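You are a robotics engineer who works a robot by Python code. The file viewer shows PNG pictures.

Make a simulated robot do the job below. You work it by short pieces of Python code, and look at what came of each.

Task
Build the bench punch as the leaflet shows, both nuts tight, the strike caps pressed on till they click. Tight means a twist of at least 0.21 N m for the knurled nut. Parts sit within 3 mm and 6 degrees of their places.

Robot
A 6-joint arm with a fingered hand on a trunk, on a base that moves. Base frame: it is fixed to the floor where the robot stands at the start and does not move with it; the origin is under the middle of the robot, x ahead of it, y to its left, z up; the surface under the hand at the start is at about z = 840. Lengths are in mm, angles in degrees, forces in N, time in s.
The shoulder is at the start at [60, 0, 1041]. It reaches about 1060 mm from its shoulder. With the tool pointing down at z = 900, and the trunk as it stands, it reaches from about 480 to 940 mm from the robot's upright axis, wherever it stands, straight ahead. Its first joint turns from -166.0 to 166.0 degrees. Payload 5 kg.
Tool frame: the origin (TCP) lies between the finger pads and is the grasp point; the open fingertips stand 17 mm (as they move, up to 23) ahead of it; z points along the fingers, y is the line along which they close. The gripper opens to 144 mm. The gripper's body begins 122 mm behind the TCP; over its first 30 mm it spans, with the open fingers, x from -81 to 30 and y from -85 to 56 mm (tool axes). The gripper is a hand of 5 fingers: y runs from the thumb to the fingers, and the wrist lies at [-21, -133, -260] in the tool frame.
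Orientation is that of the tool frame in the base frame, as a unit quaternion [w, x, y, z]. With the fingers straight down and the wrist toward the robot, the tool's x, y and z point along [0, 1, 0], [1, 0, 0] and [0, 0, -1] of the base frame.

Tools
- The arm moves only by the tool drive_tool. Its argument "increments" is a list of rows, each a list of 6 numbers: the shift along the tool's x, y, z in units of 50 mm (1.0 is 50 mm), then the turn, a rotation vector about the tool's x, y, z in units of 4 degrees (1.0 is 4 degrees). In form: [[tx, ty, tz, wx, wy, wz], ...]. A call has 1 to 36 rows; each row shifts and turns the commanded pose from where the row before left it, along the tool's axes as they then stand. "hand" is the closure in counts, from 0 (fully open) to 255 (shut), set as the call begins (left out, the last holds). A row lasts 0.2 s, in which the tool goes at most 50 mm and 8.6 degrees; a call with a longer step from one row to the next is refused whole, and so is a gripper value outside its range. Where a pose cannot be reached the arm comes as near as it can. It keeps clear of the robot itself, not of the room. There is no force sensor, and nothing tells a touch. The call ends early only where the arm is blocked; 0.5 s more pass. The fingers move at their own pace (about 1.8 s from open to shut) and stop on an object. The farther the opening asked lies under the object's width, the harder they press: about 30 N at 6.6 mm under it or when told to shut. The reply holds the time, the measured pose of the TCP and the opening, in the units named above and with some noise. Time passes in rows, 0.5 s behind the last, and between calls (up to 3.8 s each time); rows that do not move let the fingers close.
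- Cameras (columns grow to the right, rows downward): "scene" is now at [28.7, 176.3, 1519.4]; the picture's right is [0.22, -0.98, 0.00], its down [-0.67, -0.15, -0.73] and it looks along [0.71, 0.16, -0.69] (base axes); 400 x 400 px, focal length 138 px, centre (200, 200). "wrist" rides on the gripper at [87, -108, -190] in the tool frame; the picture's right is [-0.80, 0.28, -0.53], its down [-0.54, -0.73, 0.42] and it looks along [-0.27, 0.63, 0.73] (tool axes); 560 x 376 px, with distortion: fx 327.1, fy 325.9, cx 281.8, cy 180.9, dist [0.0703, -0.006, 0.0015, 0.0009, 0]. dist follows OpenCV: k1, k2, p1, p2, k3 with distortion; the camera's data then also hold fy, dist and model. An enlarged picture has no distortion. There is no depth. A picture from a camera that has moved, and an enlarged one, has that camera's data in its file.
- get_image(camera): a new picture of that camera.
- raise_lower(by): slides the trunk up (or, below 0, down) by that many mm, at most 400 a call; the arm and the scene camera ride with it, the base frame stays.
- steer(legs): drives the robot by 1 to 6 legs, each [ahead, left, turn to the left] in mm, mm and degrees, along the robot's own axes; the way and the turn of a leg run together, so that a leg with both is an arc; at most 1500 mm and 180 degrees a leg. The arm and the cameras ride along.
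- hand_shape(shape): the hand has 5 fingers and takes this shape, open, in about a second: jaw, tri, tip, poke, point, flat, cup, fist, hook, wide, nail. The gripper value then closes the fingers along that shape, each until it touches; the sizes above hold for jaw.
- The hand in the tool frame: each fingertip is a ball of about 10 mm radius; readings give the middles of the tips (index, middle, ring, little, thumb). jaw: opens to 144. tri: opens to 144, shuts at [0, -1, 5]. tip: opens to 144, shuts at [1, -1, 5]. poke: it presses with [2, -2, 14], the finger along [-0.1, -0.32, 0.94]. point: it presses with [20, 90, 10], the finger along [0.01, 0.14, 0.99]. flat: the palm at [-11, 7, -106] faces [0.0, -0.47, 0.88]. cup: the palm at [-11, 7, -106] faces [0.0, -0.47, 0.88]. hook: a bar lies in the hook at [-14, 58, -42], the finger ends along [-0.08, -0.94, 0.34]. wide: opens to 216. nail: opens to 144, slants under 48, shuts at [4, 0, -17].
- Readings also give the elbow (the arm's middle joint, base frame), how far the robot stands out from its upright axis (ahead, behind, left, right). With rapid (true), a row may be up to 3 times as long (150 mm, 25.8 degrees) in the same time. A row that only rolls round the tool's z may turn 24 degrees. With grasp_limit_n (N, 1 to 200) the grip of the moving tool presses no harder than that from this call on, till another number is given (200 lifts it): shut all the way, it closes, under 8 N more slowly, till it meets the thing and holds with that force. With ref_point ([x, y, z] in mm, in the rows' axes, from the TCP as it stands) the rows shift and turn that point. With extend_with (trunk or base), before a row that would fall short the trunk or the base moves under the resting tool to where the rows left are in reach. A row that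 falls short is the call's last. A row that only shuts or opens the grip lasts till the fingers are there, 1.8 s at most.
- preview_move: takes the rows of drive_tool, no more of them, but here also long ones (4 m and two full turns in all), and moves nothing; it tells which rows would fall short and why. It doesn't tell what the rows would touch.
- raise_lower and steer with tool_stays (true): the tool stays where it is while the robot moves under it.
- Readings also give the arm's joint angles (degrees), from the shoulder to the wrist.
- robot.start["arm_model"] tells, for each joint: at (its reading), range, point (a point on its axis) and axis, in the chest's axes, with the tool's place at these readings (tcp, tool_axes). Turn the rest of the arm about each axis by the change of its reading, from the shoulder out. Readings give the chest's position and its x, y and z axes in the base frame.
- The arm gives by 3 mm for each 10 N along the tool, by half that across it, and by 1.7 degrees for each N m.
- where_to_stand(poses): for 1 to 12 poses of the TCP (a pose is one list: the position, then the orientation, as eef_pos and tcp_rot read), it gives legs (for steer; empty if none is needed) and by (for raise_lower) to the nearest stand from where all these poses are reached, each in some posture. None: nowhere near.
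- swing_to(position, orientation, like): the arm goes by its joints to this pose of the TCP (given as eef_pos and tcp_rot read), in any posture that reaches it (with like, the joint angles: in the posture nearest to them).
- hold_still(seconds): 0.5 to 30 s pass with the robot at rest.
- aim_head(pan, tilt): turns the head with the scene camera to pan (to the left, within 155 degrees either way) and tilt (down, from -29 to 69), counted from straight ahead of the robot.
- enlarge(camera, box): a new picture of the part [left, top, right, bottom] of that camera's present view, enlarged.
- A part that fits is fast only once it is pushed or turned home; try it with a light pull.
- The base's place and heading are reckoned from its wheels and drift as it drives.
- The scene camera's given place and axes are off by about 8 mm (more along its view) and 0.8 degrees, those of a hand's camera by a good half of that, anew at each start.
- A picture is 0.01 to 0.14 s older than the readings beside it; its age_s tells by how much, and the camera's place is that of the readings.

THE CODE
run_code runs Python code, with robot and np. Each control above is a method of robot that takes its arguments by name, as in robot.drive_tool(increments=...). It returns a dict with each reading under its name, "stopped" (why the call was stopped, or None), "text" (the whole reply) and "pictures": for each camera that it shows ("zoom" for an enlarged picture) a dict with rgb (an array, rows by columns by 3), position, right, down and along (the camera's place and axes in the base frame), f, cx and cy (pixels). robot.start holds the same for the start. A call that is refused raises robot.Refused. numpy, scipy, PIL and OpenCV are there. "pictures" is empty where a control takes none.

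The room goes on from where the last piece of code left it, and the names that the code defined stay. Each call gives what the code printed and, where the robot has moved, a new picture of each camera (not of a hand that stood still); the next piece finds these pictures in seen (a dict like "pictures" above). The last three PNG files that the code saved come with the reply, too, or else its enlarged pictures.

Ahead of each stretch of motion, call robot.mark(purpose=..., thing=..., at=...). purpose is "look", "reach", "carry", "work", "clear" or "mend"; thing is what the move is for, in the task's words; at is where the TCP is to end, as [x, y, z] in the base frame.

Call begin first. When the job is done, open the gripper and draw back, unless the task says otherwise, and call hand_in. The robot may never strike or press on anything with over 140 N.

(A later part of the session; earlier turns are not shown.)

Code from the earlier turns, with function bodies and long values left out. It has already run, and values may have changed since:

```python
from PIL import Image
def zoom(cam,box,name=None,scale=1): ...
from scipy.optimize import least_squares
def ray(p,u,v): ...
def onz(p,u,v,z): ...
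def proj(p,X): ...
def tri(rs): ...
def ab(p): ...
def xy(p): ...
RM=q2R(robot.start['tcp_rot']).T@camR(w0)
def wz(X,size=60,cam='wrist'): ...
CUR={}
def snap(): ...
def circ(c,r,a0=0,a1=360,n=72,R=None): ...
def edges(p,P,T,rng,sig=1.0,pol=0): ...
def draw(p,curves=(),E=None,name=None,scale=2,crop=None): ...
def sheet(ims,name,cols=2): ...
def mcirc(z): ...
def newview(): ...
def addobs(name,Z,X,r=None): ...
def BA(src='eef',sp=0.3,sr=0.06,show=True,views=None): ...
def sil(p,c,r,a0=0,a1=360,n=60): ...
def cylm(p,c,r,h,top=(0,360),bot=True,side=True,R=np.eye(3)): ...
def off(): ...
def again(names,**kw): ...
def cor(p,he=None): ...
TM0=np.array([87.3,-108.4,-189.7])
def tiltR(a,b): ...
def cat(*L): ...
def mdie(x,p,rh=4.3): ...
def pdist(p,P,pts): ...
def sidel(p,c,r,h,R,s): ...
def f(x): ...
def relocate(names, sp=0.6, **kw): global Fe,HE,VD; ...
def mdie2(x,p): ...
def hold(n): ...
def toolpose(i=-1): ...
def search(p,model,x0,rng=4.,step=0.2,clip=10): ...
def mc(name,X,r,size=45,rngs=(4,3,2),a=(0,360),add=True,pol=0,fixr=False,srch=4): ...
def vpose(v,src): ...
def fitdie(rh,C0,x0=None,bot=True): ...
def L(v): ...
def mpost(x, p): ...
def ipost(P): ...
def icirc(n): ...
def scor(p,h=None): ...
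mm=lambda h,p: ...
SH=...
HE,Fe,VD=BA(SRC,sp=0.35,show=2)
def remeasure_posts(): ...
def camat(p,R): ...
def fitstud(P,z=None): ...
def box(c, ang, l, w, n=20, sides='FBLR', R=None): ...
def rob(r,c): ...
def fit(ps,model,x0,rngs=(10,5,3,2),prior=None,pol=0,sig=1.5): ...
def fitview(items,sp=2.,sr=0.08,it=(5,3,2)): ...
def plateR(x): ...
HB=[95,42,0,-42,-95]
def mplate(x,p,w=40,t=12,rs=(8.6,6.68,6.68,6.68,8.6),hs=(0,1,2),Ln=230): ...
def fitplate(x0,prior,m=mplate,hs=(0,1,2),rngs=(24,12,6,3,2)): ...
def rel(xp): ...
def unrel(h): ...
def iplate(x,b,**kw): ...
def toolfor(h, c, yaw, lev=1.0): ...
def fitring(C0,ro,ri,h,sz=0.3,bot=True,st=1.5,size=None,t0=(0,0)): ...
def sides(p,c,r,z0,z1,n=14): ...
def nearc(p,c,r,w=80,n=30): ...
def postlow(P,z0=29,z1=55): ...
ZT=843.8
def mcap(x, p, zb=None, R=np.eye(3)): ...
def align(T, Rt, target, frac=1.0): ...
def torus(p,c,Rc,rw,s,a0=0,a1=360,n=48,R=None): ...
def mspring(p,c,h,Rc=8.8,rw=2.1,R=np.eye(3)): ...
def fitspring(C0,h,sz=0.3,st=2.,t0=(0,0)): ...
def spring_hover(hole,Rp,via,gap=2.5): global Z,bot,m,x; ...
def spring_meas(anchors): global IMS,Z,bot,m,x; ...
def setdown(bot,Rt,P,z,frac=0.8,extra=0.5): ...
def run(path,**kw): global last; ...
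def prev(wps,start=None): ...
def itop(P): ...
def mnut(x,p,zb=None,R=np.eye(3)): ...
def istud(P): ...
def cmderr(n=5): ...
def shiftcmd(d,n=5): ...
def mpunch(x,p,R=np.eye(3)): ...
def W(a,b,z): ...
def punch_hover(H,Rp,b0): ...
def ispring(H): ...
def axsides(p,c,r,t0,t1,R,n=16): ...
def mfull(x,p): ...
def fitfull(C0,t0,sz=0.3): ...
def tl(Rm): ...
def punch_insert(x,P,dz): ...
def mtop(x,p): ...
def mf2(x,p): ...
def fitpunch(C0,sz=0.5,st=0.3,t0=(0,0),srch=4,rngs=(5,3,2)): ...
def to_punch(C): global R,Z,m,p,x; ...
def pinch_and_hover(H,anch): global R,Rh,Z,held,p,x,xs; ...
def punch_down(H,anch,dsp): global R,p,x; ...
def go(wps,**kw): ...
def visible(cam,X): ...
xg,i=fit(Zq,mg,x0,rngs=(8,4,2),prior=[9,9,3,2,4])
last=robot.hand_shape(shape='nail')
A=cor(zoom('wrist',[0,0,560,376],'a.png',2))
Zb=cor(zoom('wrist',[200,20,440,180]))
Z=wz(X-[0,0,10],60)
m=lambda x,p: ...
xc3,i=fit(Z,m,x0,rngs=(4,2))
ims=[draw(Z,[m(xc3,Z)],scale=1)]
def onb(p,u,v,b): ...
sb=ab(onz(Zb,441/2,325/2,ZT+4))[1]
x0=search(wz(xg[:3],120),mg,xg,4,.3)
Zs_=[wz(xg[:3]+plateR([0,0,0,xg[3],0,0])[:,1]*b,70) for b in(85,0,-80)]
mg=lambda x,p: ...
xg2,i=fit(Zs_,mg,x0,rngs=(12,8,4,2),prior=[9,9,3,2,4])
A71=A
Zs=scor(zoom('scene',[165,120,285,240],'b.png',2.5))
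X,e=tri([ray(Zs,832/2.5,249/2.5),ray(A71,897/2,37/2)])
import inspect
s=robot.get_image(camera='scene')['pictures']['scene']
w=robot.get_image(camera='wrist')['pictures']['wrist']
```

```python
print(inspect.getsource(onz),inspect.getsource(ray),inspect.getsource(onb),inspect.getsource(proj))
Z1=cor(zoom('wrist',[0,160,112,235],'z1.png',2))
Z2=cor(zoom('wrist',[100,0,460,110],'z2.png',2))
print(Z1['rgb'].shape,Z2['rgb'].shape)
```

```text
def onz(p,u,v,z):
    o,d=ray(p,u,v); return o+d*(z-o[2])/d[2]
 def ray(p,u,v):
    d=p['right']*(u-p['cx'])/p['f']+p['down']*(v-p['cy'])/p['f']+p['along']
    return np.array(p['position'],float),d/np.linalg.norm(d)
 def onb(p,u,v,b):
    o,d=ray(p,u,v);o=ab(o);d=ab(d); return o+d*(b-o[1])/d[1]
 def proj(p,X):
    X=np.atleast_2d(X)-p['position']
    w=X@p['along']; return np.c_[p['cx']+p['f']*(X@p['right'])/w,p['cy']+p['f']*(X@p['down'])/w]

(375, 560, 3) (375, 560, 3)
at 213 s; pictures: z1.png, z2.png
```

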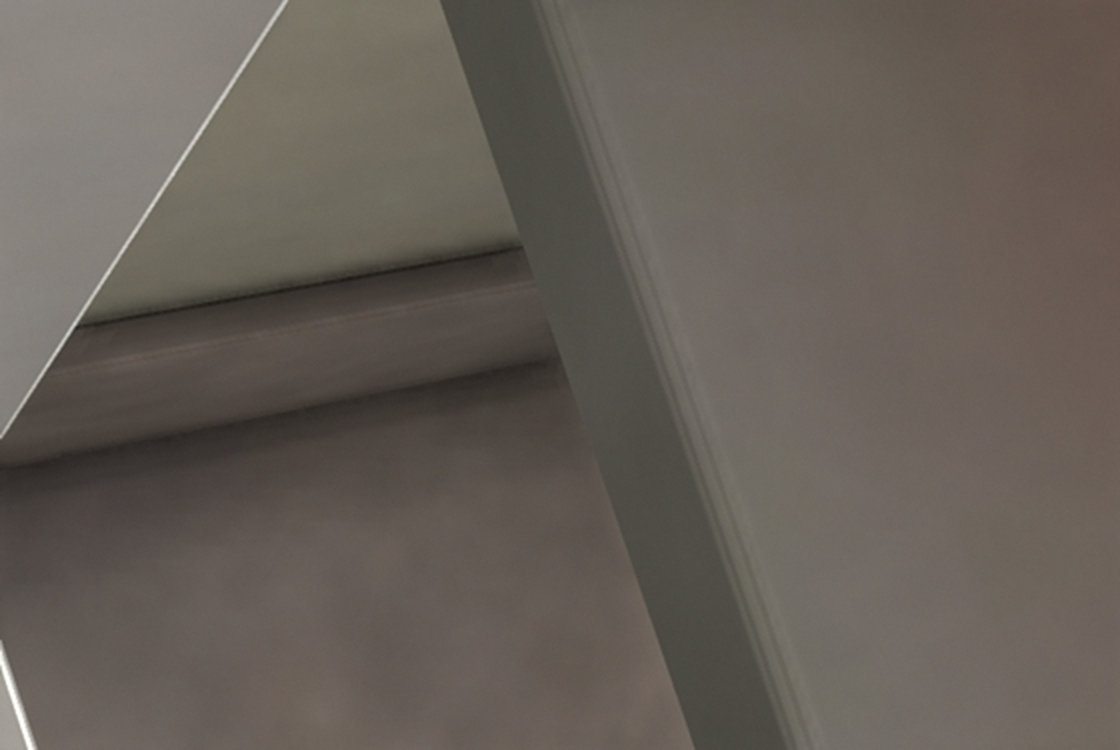

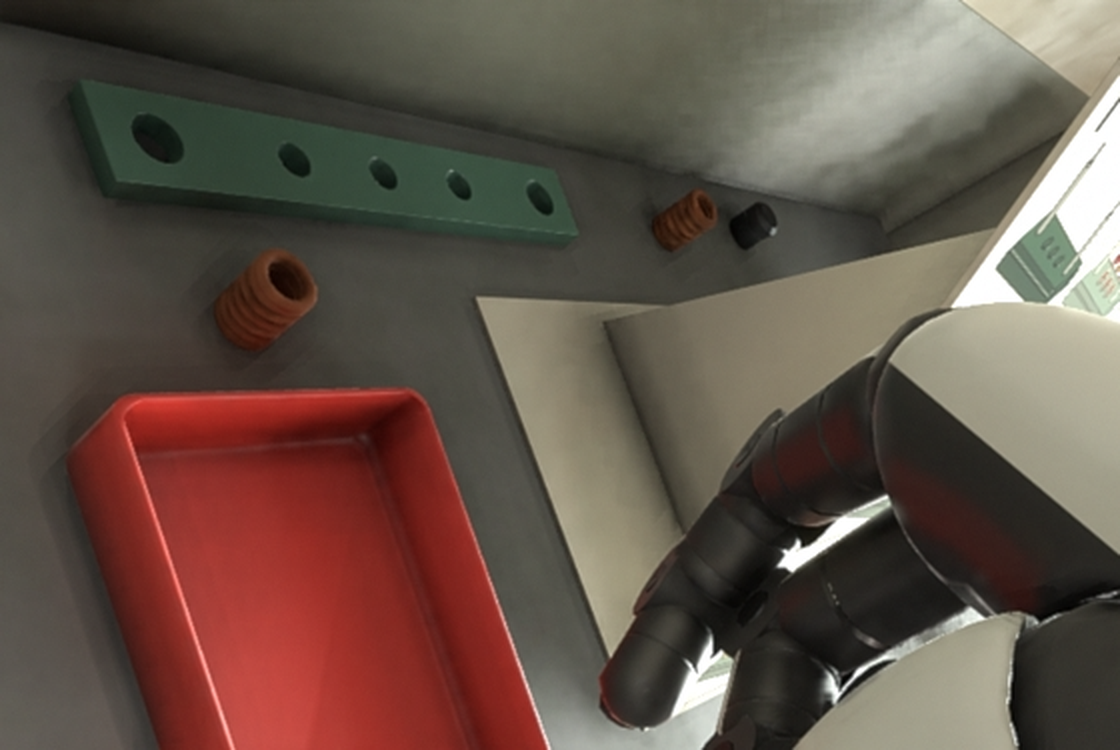

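```python
for u,v in [(5,468),(545,360),(270,413)]:
    print(ab(onz(Z1,u/2,v/2,0)))
for zz in (60,80,100):
    print(zz,[ab(onz(Z1,u/2,v/2,zz))[0].round(0) for u,v in [(60,372),(535,285),(85,325),(520,247)]])
print(xg,ab(xg[:3]), xg2, ab(CUR['wrist']['position']))
```

```text
[1054.3  110.7    0. ]
[1053.25  -16.3     0.  ]
[1054.37   51.5     0.  ]
60 [np.float64(1064.0), np.float64(1063.0), np.float64(1075.0), np.float64(1074.0)]
80 [np.float64(1059.0), np.float64(1058.0), np.float64(1070.0), np.float64(1069.0)]
100 [np.float64(1055.0), np.float64(1054.0), np.float64(1065.0), np.float64(1065.0)]
[899.03 490.54 853.18  27.86  35.45] [1024.02   16.42  853.18] [894.13 494.7  856.44  27.74  33.27] [ 824.03  314.28 1115.3 ]
at 213 s; pictures: none, as the robot has not moved
```

```python
Z3=zoom('wrist',[270,70,510,231],'z3.png',2)
Z4=zoom('wrist',[200,215,440,376],'z4.png',2)
Zs=scor(zoom('scene',[100,130,200,230],'z5.png',2))
print(RM,TM0,HE,SH)
```

```text
[[-0.8  -0.54 -0.27]
 [ 0.28 -0.73  0.63]
 [-0.54  0.42  0.73]] [  87.3 -108.4 -189.7] [-0.36  0.29  0.12 -1.61 -2.87  0.86] [  0.34  -0.46   0.12 -13.45  -2.66   3.79]
at 213 s; pictures: z3.png, z4.png, z5.png
```

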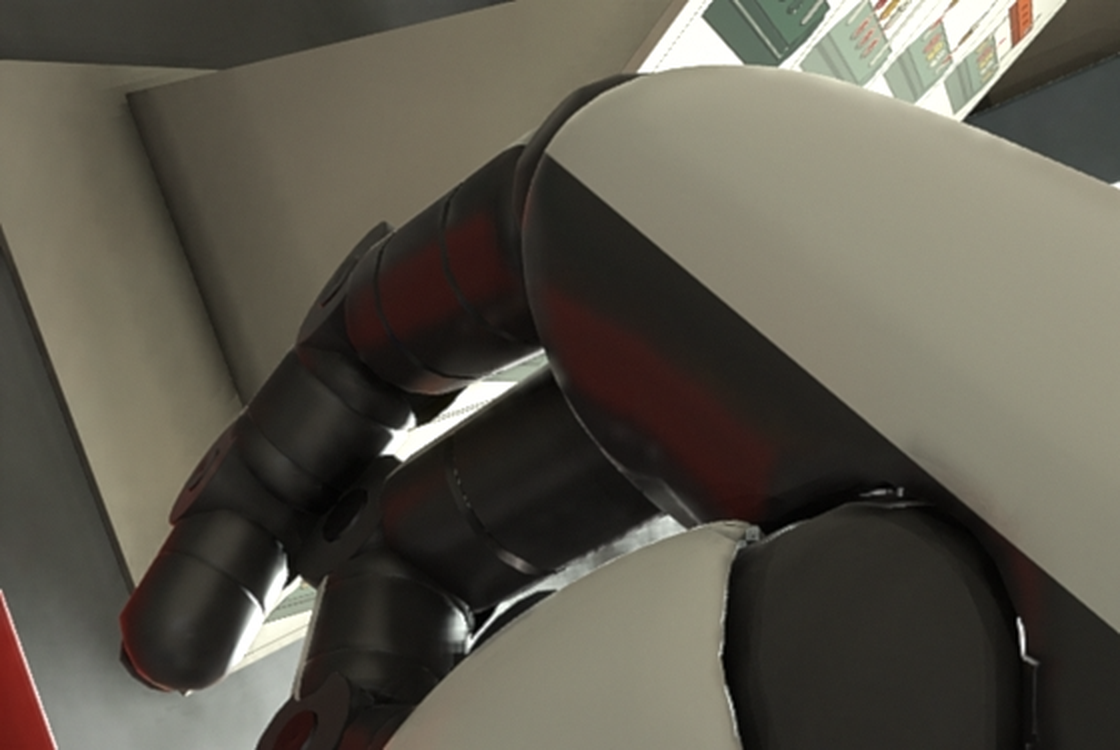

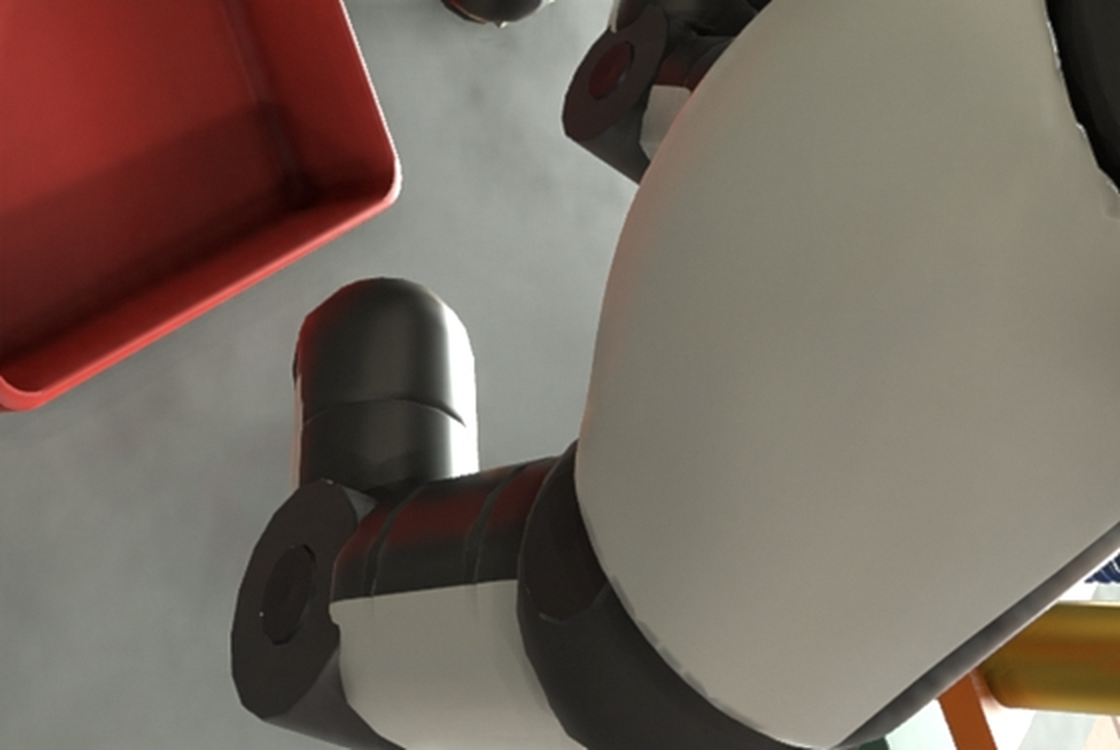

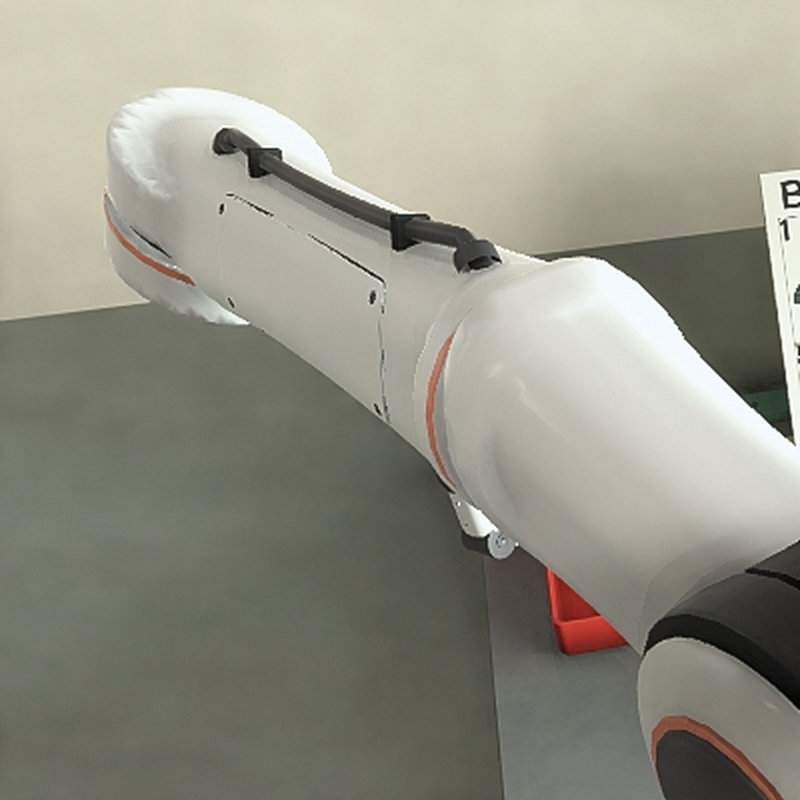

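```python
def tray_(Z,u,v):
    Zc=cor(Z); o,d=ray(Zc,u,v); p,R=toolpose(); return R.T@(o-p),R.T@d
def onx(Z,u,v,x):
    o,d=tray_(Z,u,v); return o+d*(x-o[0])/d[0]
np.set_printoptions(precision=1,suppress=True)
o,d=tray_(Z3,180/2,632/2); t=np.array([2.8,32.9,-15.4]); print('tip',o+d*((t-o)@d))
for nm,uv in [('iDIP',(205,468)),('iPIP',(335,285)),('mPIP',(345,515)),('mDIP',(300,730)),('iMCP?',(600,230))]:
    print(nm,[onx(Z3,uv[0]/2,uv[1]/2,x) for x in ((10,13,16,20,24) if nm[0]=='i' else (-8,-4,0,4))])
print('tIP',[onx(Z4,288/2,592/2,x) for x in (0,5,10,15)])
np.set_printoptions(precision=2,suppress=True)
```

```text
tip [  1.1  33.9 -17.1]
iDIP [array([ 10. ,  57.4, -26.2]), array([ 13. ,  51.2, -32.3]), array([ 16. ,  45.1, -38.4]), array([ 20. ,  36.9, -46.6]), array([ 24. ,  28.7, -54.8])]
iPIP [array([ 10. ,  82.7, -50.8]), array([ 13. ,  75.6, -56. ]), array([ 16. ,  68.5, -61.2]), array([ 20. ,  59.1, -68.2]), array([ 24. ,  49.6, -75.1])]
mPIP [array([ -8. ,  52. , -40.8]), array([ -4. ,  45.5, -46.8]), array([  0. ,  39.1, -52.9]), array([  4. ,  32.6, -59. ])]
mDIP [array([ -8. ,  11.2, -41.8]), array([ -4. ,   6.4, -47.8]), array([  0. ,   1.6, -53.8]), array([  4. ,  -3.2, -59.9])]
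iMCP? [array([  10. ,   46.2, -106.6]), array([  13. ,   40.5, -109.7]), array([  16. ,   34.7, -112.8]), array([  20. ,   27.1, -117. ]), array([  24. ,   19.5, -121.1])]
tIP [array([  0. , -59.2, -10.7]), array([  5. , -61.8, -20.6]), array([ 10. , -64.4, -30.5]), array([ 15. , -67.1, -40.5])]
at 213 s; pictures: none, as the robot has not moved
```

```python
def seg(p,q,n=30): return np.array([xy(np.array(p,float)*(1-t)+np.array(q,float)*t) for t in np.linspace(0,1,n)])
LEAF=[seg((790,-14,843.8),(934,-14,1106)),seg((934,-14,1106),(934,-434,1106)),seg((790,-434,843.8),(934,-434,1106)),seg((790,-14,843.8),(790,-434,843.8)),
      seg((790,-14,844),(977,-14,844)),seg((977,-14,844),(977,-434,844)),seg((967,-97,847),(917,-97,1019)),seg((967,-97,847),(800,-97,847)),
      seg((1062,224,ZT),(1062,-531,ZT),60),seg((468,224,ZT),(1062,224,ZT))]
Za=cor(zoom('wrist',[0,0,560,376])); Zb=scor(zoom('scene',[170,130,310,270]))
draw(Za,LEAF,name='a.png',scale=2); draw(Zb,LEAF,name='b.png',scale=2.5); draw(Z2,LEAF,name='c.png',scale=2);None
```

```text
at 213 s; pictures: a.png, b.png, c.png
```

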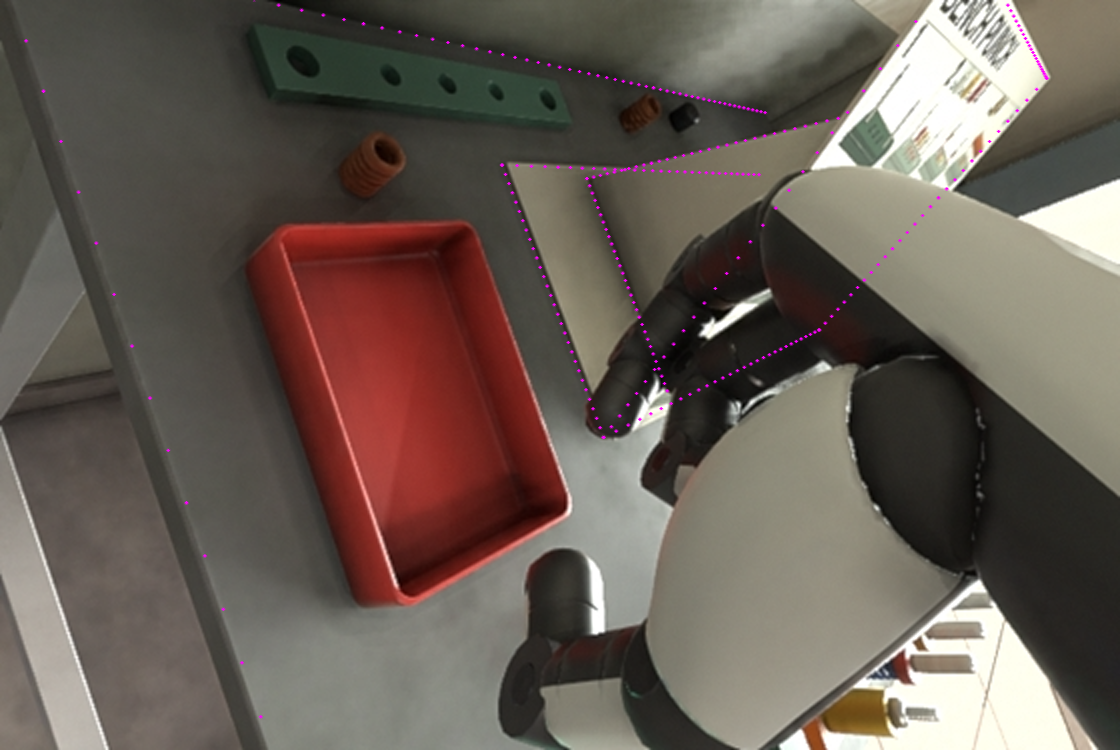

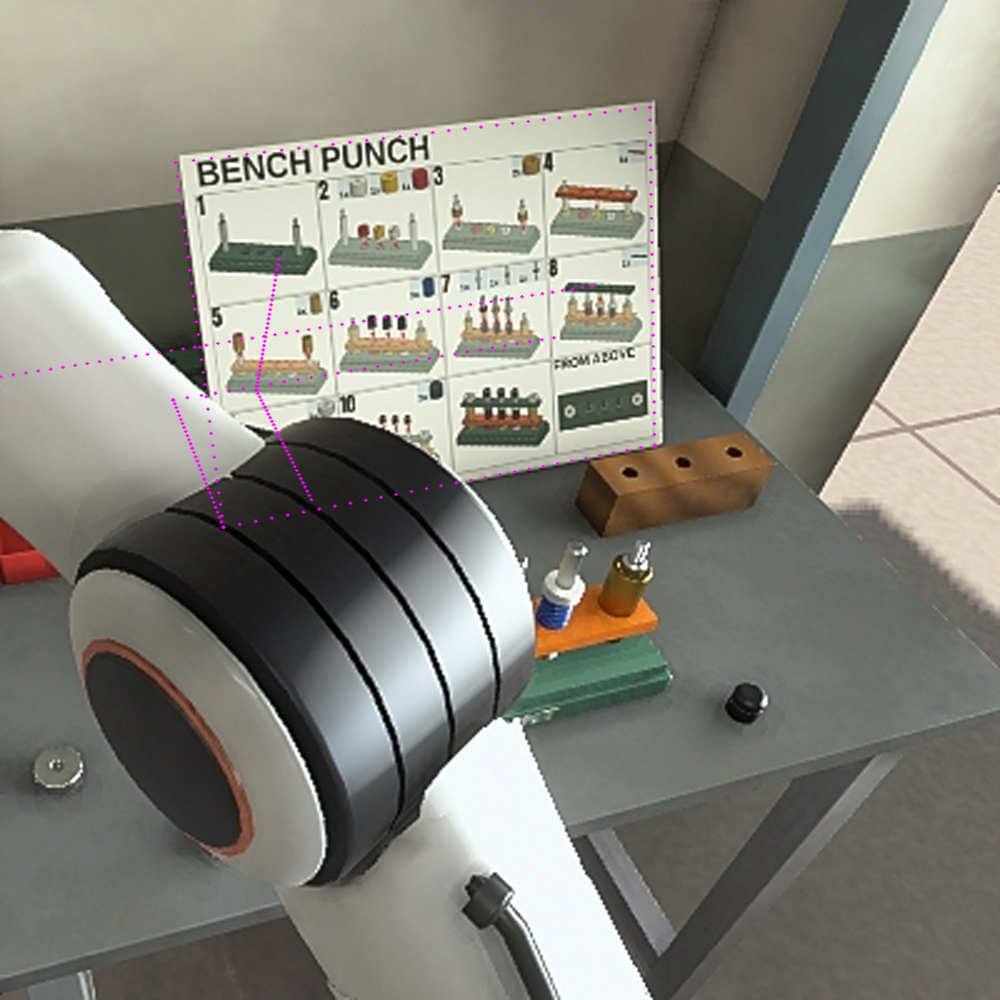

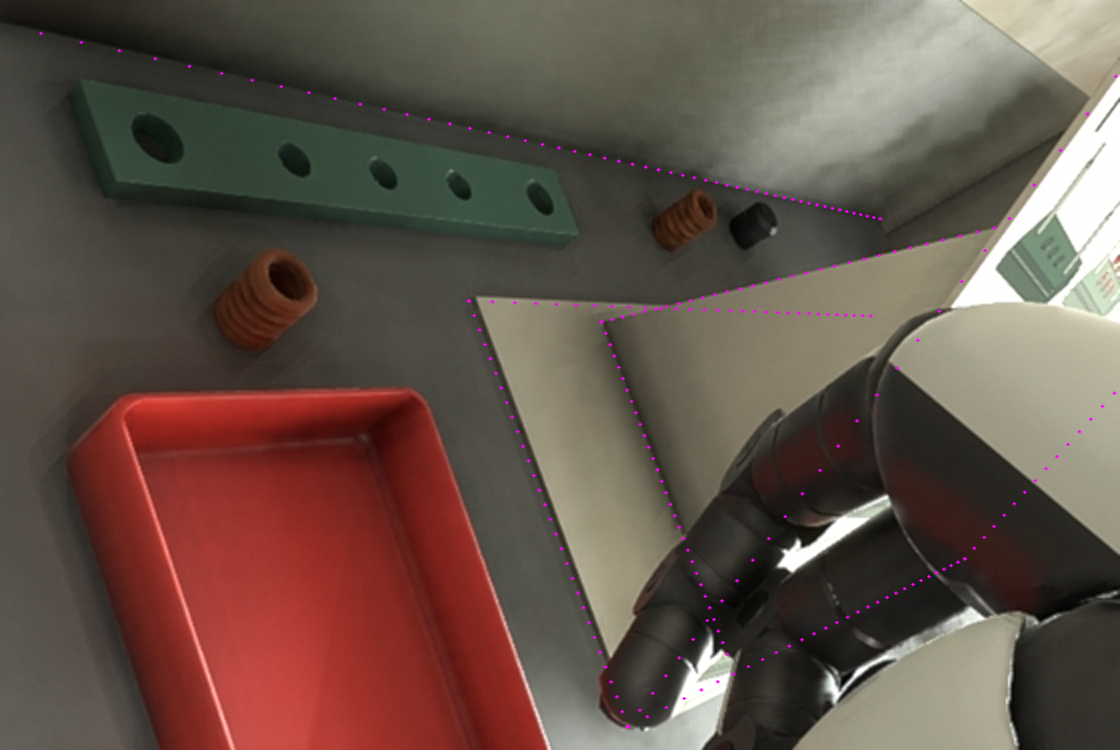

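```python
Zc=cor(zoom('wrist',[365,20,465,87],'z1.png',2))
Zd=scor(zoom('scene',[245,70,312,170],'z2.png',2))
print(Zd['rgb'].shape)
```

```text
(400, 400, 3)
at 213 s; pictures: z1.png, z2.png
```

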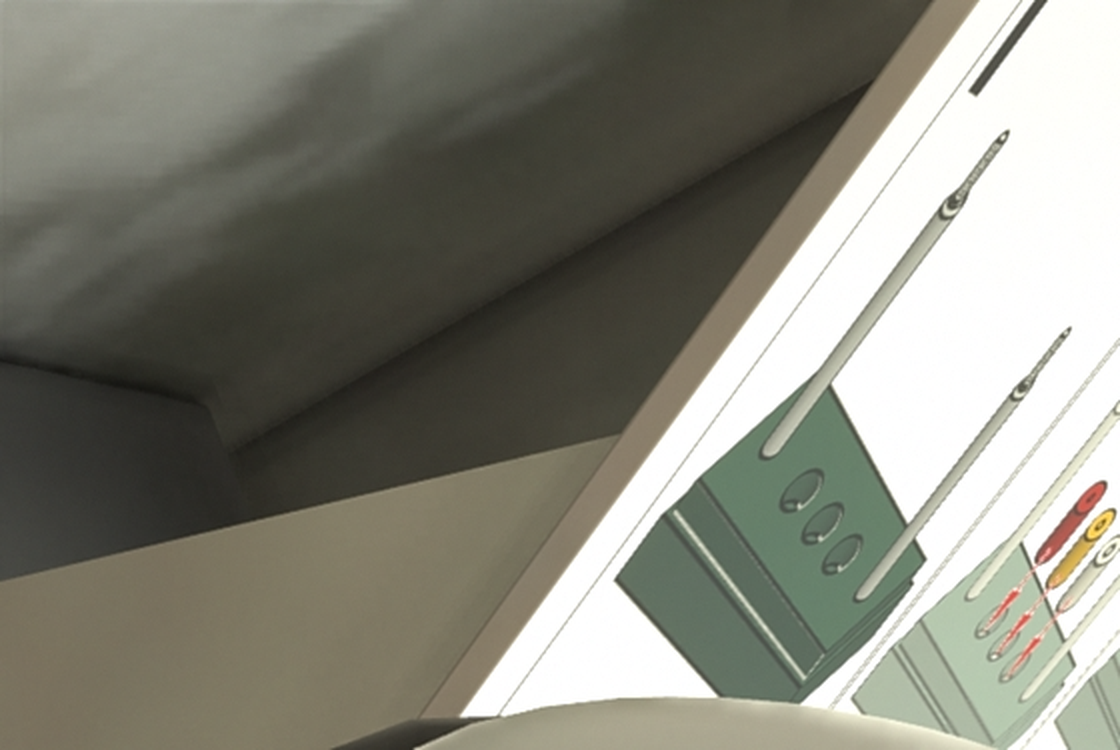

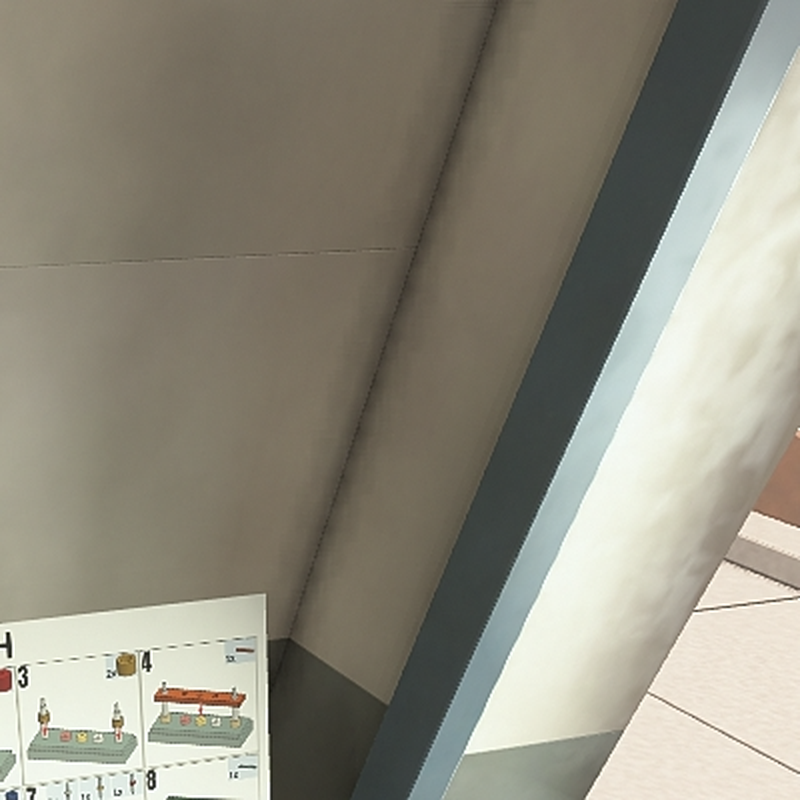

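```python
def hray(Z,u,v):
    o,d=ray(Z,u,v); return ab(o)[:2],ab(d)[:2]/np.linalg.norm(d[:2])
for (u1,v1),(u2,v2) in [((232,452),(290,638)),((872,80),(496,2)),((550,268),(415,247))]:
    o1,d1=hray(Zc,u1/2,v1/2); o2,d2=hray(Zd,u2/2,v2/2)
    t=np.linalg.solve(np.c_[d1,-d2],o2-o1); print(o1+d1*t[0],d1,d2)
print('bench corner',ab(onz(Zc,207/2,405/2,ZT)),ab(onz(Zc,3/2,362/2,ZT)))
```

```text
[1063.17 -583.42] [ 0.25 -0.97] [ 0.76 -0.65]
[1063.66 -584.2 ] [ 0.25 -0.97] [ 0.76 -0.65]
[1062.74 -581.82] [ 0.25 -0.97] [ 0.76 -0.65]
bench corner [1061.22 -529.83  843.8 ] [1060.79 -423.63  843.8 ]
at 213 s; pictures: none, as the robot has not moved
```

```python
Ze=cor(zoom('wrist',[290,110,384,173],'z1.png',2))
Zg=cor(zoom('wrist',[285,160,379,223],'z2.png',2))
Zh=cor(zoom('wrist',[290,195,384,258],'z3.png',2))
for Z,n in ((Ze,'z1.png'),(Zg,'z2.png'),(Zh,'z3.png')):
    im=(255*np.clip(Z['rgb']/110.,0,1)**0.8).astype(np.uint8); Image.fromarray(im).resize((1120,750),Image.LANCZOS).save(n)
```

```text
at 213 s; pictures: z1.png, z2.png, z3.png
```

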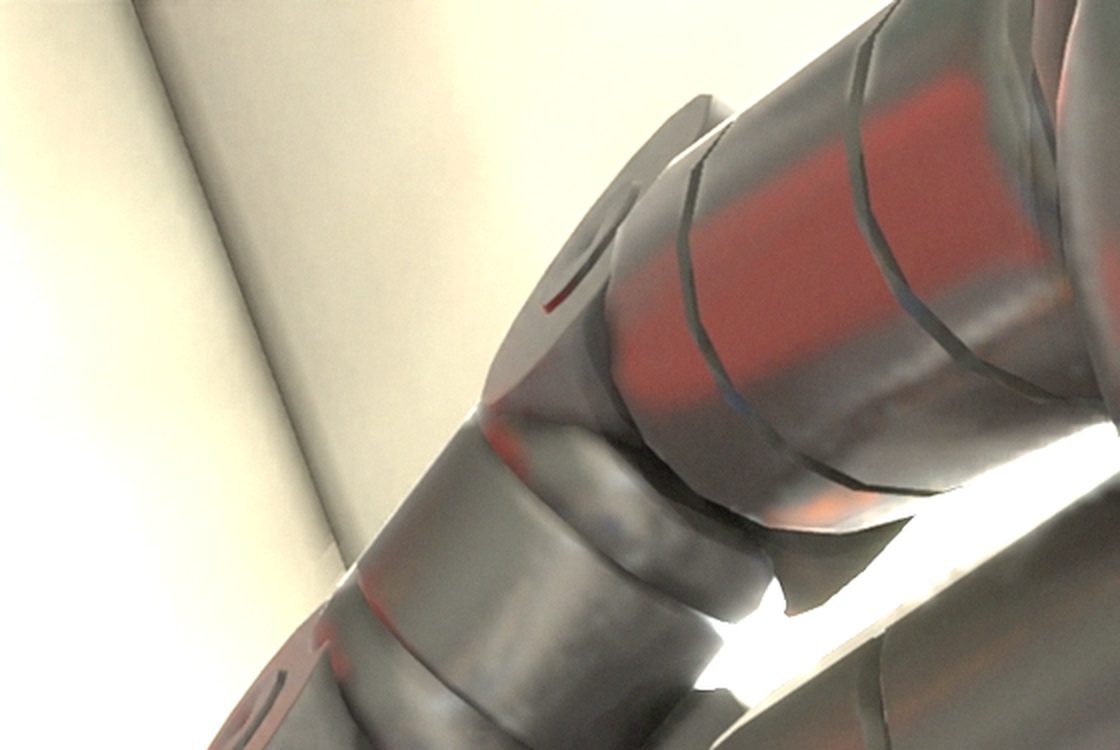

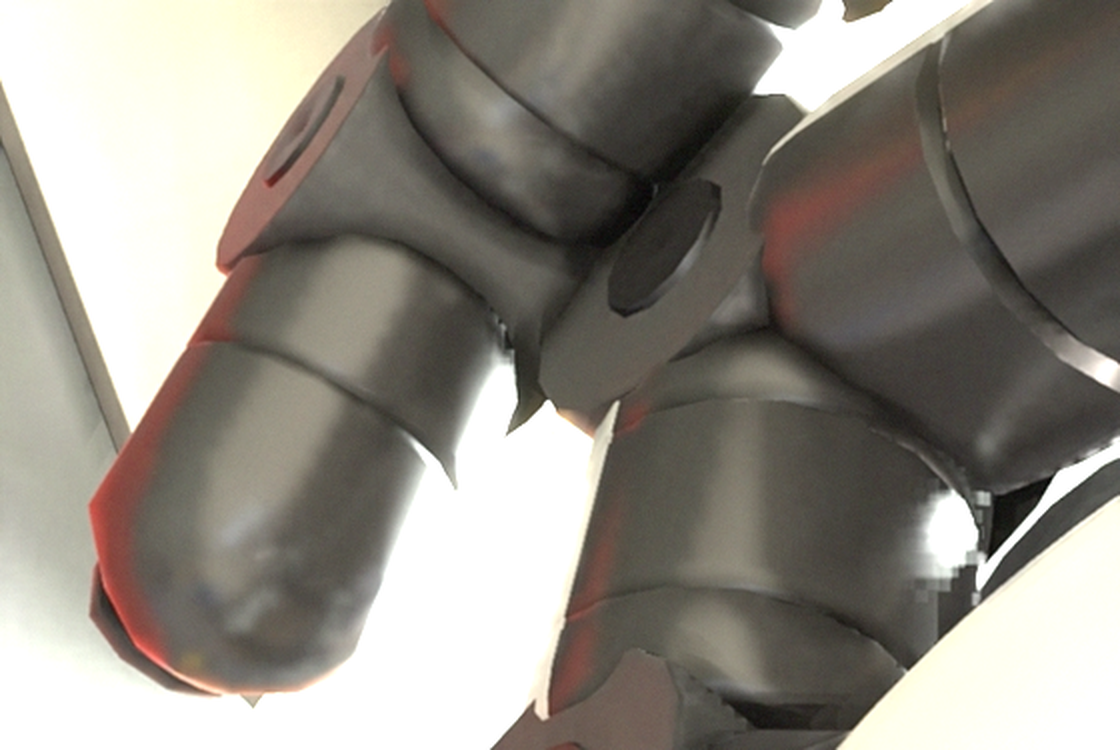

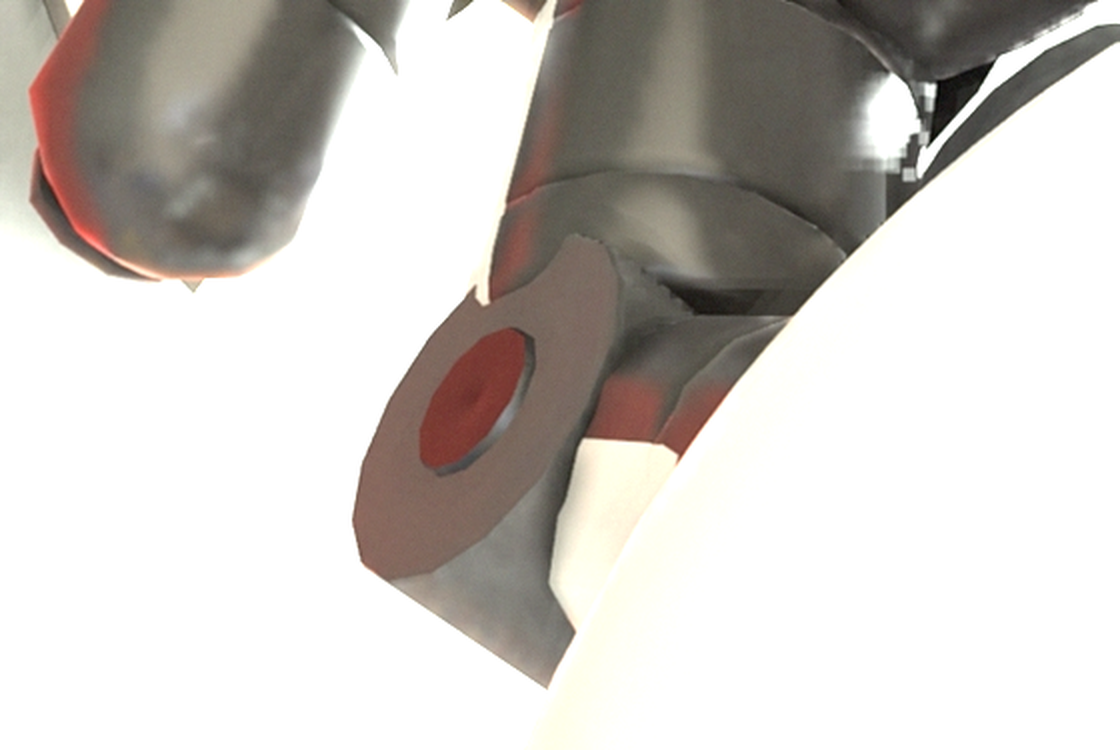

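```python
def rays_(Z,pts): return np.array([tray_(Z,u/2,v/2)[1] for u,v in pts])
o=tray_(Ze,0,0)[0]
pip=rays_(Ze,[(483,405),(487,378),(505,335),(545,268),(590,208),(640,148),(698,96),(710,96),(702,132),(540,365),(580,315)])
dip=rays_(Zg,[(220,268),(217,250),(230,213),(262,158),(300,100),(345,42),(381,8),(385,52),(350,112),(300,188),(262,235),(235,260)])
cP=rays_(Ze,[(596,250)])[0]; cD=rays_(Zg,[(306,133)])[0]
vP=rays_(Ze,[(483,405),(788,612)]); vD=rays_(Zg,[(220,268),(508,433)])
tipr=rays_(Zg,[(240,555)])[0]; tip=np.array([2.8,32.9,-15.4]); dt=(tip-o)@tipr; tip2=o+tipr*dt; print('tip',tip2)
def mdl(x):
    n=np.array([1,x[0],x[1]]); n/=np.linalg.norm(n); res=[]; out=[]
    for rs,v,h,R_,c2 in ((pip,vP,x[2],x[3],x[6:8]),(dip,vD,x[4],x[5],x[8:10])):
        D=(tip2-o)@n
        hit=lambda r,off:o+r*((D+off)/(r@n))[...,None]
        P=hit(rs,h); c=np.array([0,*c2]); c[0]=((tip2@n+h)-c[1:]@n[1:])/n[0]
        # image-space-like residual: weight by foreshortening
        for p_,r in zip(P,rs):
            q=c+(p_-c)/np.linalg.norm(p_-c)*R_; t=np.cross(n,p_-c); t/=np.linalg.norm(t); m=np.cross(t,r); m/=np.linalg.norm(m); res.append((q-p_)@m)
        a=hit(v[0],h)-2*h*n; e=a-o; res+=list(np.cross(e,v[1])*0.5); out.append(c-h*n)
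    return np.array(res),out,n
s=least_squares(lambda x:mdl(x)[0],[0,0.15,10,10.7,10,10,64,-64,50,-33]); r,out,n=mdl(s.x); print(s.x,n,out,r.std(),np.linalg.norm(out[0]-out[1]),np.linalg.norm(out[1]-tip2))
print(np.sqrt(np.diag(np.linalg.inv(s.jac.T@s.jac)))*r.std())
```

```text
tip [  0.93  33.28 -16.67]
[  0.1    0.15  11.05  10.81  10.39   9.79  70.84 -60.28  54.38 -28.34] [0.98 0.1  0.15] [array([  3.81,  69.7 , -61.89]), array([  0.79,  53.32, -29.85])] 0.13405146414530372 36.10732778107528 23.986955700659784
[0.   0.   0.12 0.11 0.11 0.19 1.13 0.81 0.64 0.62]
at 213 s; pictures: none, as the robot has not moved
```

```python
Zi=cor(zoom('wrist',[225,265,391,376],'z1.png',2))
im=(255*np.clip(Zi['rgb']/150.,0,1)**0.8).astype(np.uint8); Image.fromarray(im).resize((1120,750),Image.LANCZOS).save('z1.png')
Zj=cor(zoom('wrist',[0,0,300,201],'z2.png',2))
Zk=cor(zoom('wrist',[100,100,400,301],'z3.png',2))
```

```text
at 213 s; pictures: z1.png, z2.png, z3.png
```

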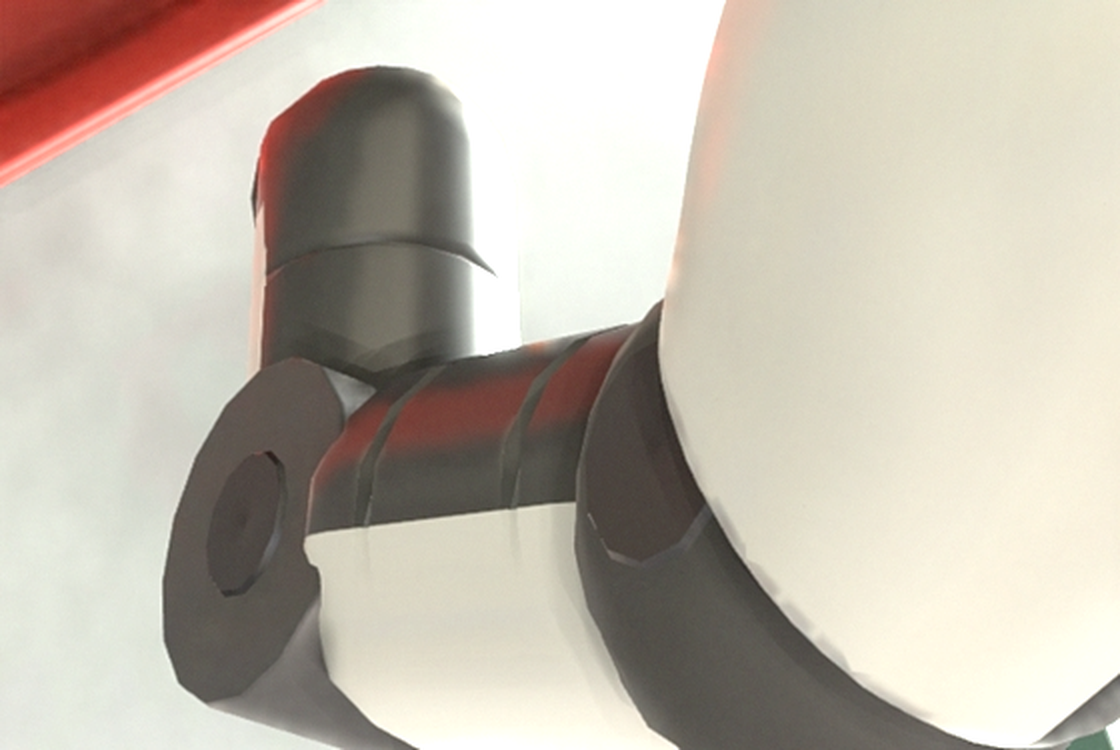

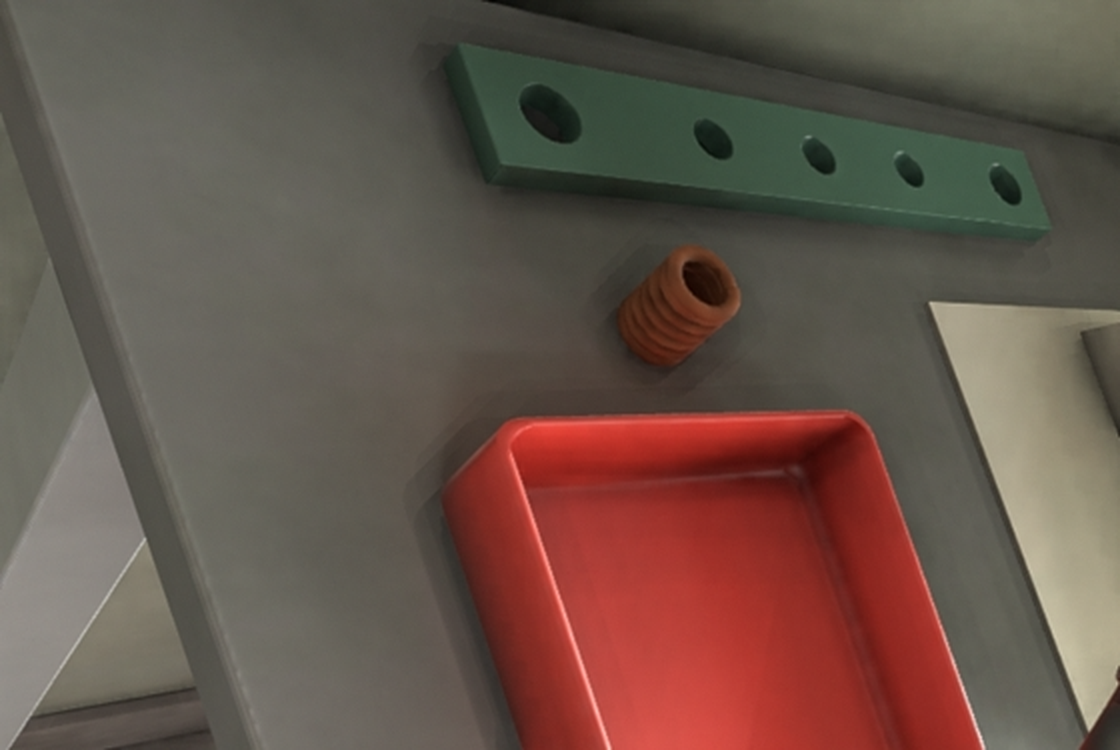

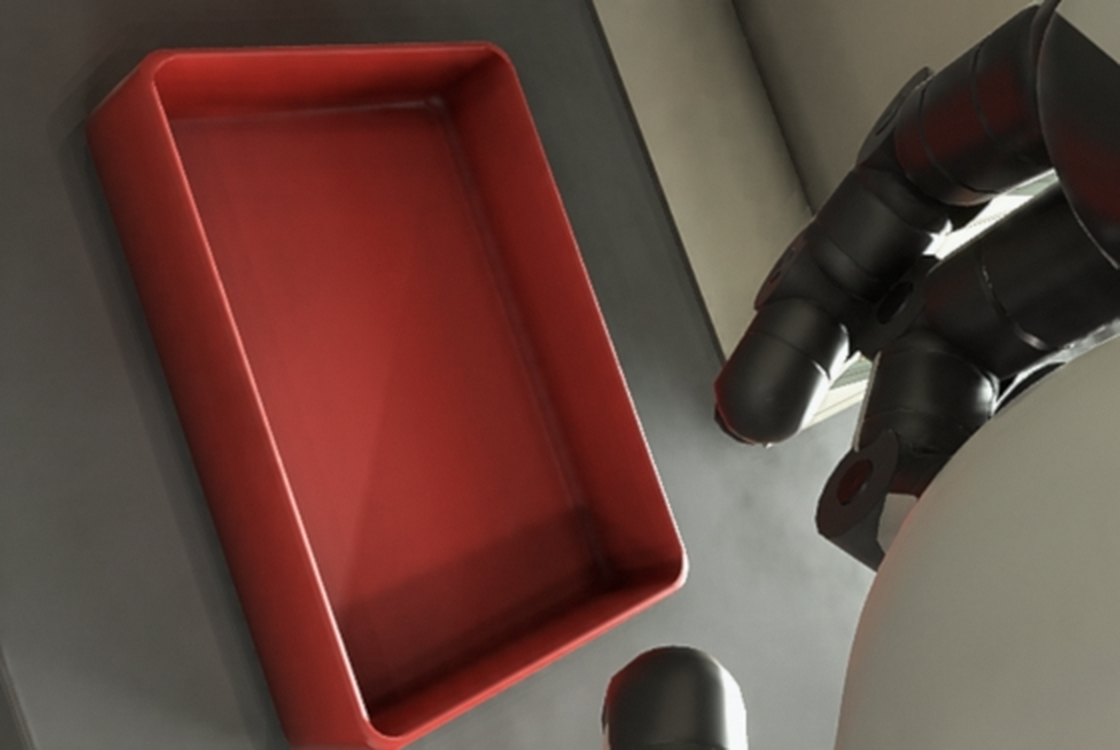

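```python
def P_(Z,u,v,z): return ab(onz(Z,u/2,v/2,z)).round(1)
print('bench left edge',[P_(Zj,u,v,ZT) for u,v in [(22,20),(150,410),(258,735)]],[P_(Zj,u,v,ZT) for u,v in [(8,20),(135,410),(238,735)]])
print('tray rim',[P_(Zj,u,v,878.5) for u,v in [(508,440),(530,418),(690,414),(850,411),(874,435),(604,745),(975,745)]])
print('tray foot',[P_(Zj,u,v,ZT) for u,v in [(443,500),(447,483),(522,745)]],[P_(Zk,u,v,ZT) for u,v in [(88,130),(282,745)]])
print('foot',[P_(Zj,u,v,ZT+3) for u,v in [(930,302),(1115,310),(1095,715)]])
print('spring top',P_(Zj,704,282,ZT+29),[P_(Zj,u,v,ZT+27) for u,v in [(741,293),(690,245),(716,320)]],[P_(Zj,u,v,ZT+2) for u,v in [(618,320),(630,345),(662,366)]])
print('plate top',[P_(Zj,u,v,ZT+10) for u,v in [(459,44),(501,166),(1050,229),(1023,151),(550,113),(713,139),(819,155),(909,169),(1006,185)]])
print('plate bottom',[P_(Zj,u,v,ZT) for u,v in [(444,63),(488,182),(1037,240)]])
o=tray_(Zi,0,0)[0]
ip=rays_(Zi,[(300,358),(272,362),(218,415),(178,500),(163,590),(166,645),(178,682),(208,702),(238,695),(290,650),(344,420),(338,388),(322,366)])
t=np.array([1.7,-34.5,-17.9]); tr=rays_(Zi,[(380,190)])[0]; t2=o+tr*((t-o)@tr); print(t2)
def mt(x,h=12.3):
    n=np.array([1,x[0],x[1]]); n/=np.linalg.norm(n); D=(t2-o)@n; P=o+ip*((D+h)/(ip@n))[:,None]
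    c=np.array([0,x[2],x[3]]); c[0]=((t2@n+h)-c[1:]@n[1:])/n[0]; return np.linalg.norm(P-c,axis=1)-x[4],c-h*n,n
s=least_squares(lambda x:mt(x)[0],[0,0,-64,-30,12]); print(s.x,mt(s.x)[1:],s.fun.std())
```

```text
bench left edge [array([1033.6,  222.9,  843.8]), array([948.2, 224.2, 843.8]), array([879. , 225. , 843.8])] [array([1033.1,  225.3,  843.8]), array([948.3, 226.7, 843.8]), array([879.9, 228.3, 843.8])]
tray rim [array([923.2, 172.7, 878.5]), array([928. , 166. , 878.5]), array([927.1, 124.5, 878.5]), array([925.8,  72.2, 878.5]), array([918.3,  66.6, 878.5]), array([854.8, 175.6, 878.5]), array([827.9,  71.7, 878.5])]
tray foot [array([923.7, 172.8, 843.8]), array([927.7, 170.5, 843.8]), array([863.9, 174.6, 843.8])] [array([923.8, 172.4, 843.8]), array([775.5, 177.9, 843.8])]
foot [array([977.5, -16.2, 846.8]), array([ 977.4, -128.9,  846.8]), array([823.2, -21.7, 846.8])]
spring top [965.9 100.8 872.8] [array([964.3,  88. , 870.8]), array([977.6,  99.1, 870.8]), array([956.2,  99.6, 870.8])] [array([968.8, 110.3, 845.8]), array([961.5, 109.4, 845.8]), array([955.3, 101.7, 845.8])]
plate top [array([1039.8,  133.5,  853.8]), array([1006.2,  134.1,  853.8]), array([1007.1,  -93.4,  853.8]), array([1040.5,  -95.1,  853.8]), array([1023.8,  114.2,  853.8]), array([1023.7,   61.4,  853.8]), array([1024. ,   19.3,  853.8]), array([1024.1,  -22.5,  853.8]), array([1023.9,  -75.5,  853.8])]
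plate bottom [array([1041.3,  132.9,  843.8]), array([1007.9,  132.6,  843.8]), array([1008.3,  -97.2,  843.8])]
[  1.15 -32.28 -19.15]
[ -0.12  -0.05 -64.35 -30.38  11.86] (array([ -2.95, -62.93, -29.77]), array([ 0.99, -0.12, -0.05])) 0.10912617610830556
at 213 s; pictures: none, as the robot has not moved
```

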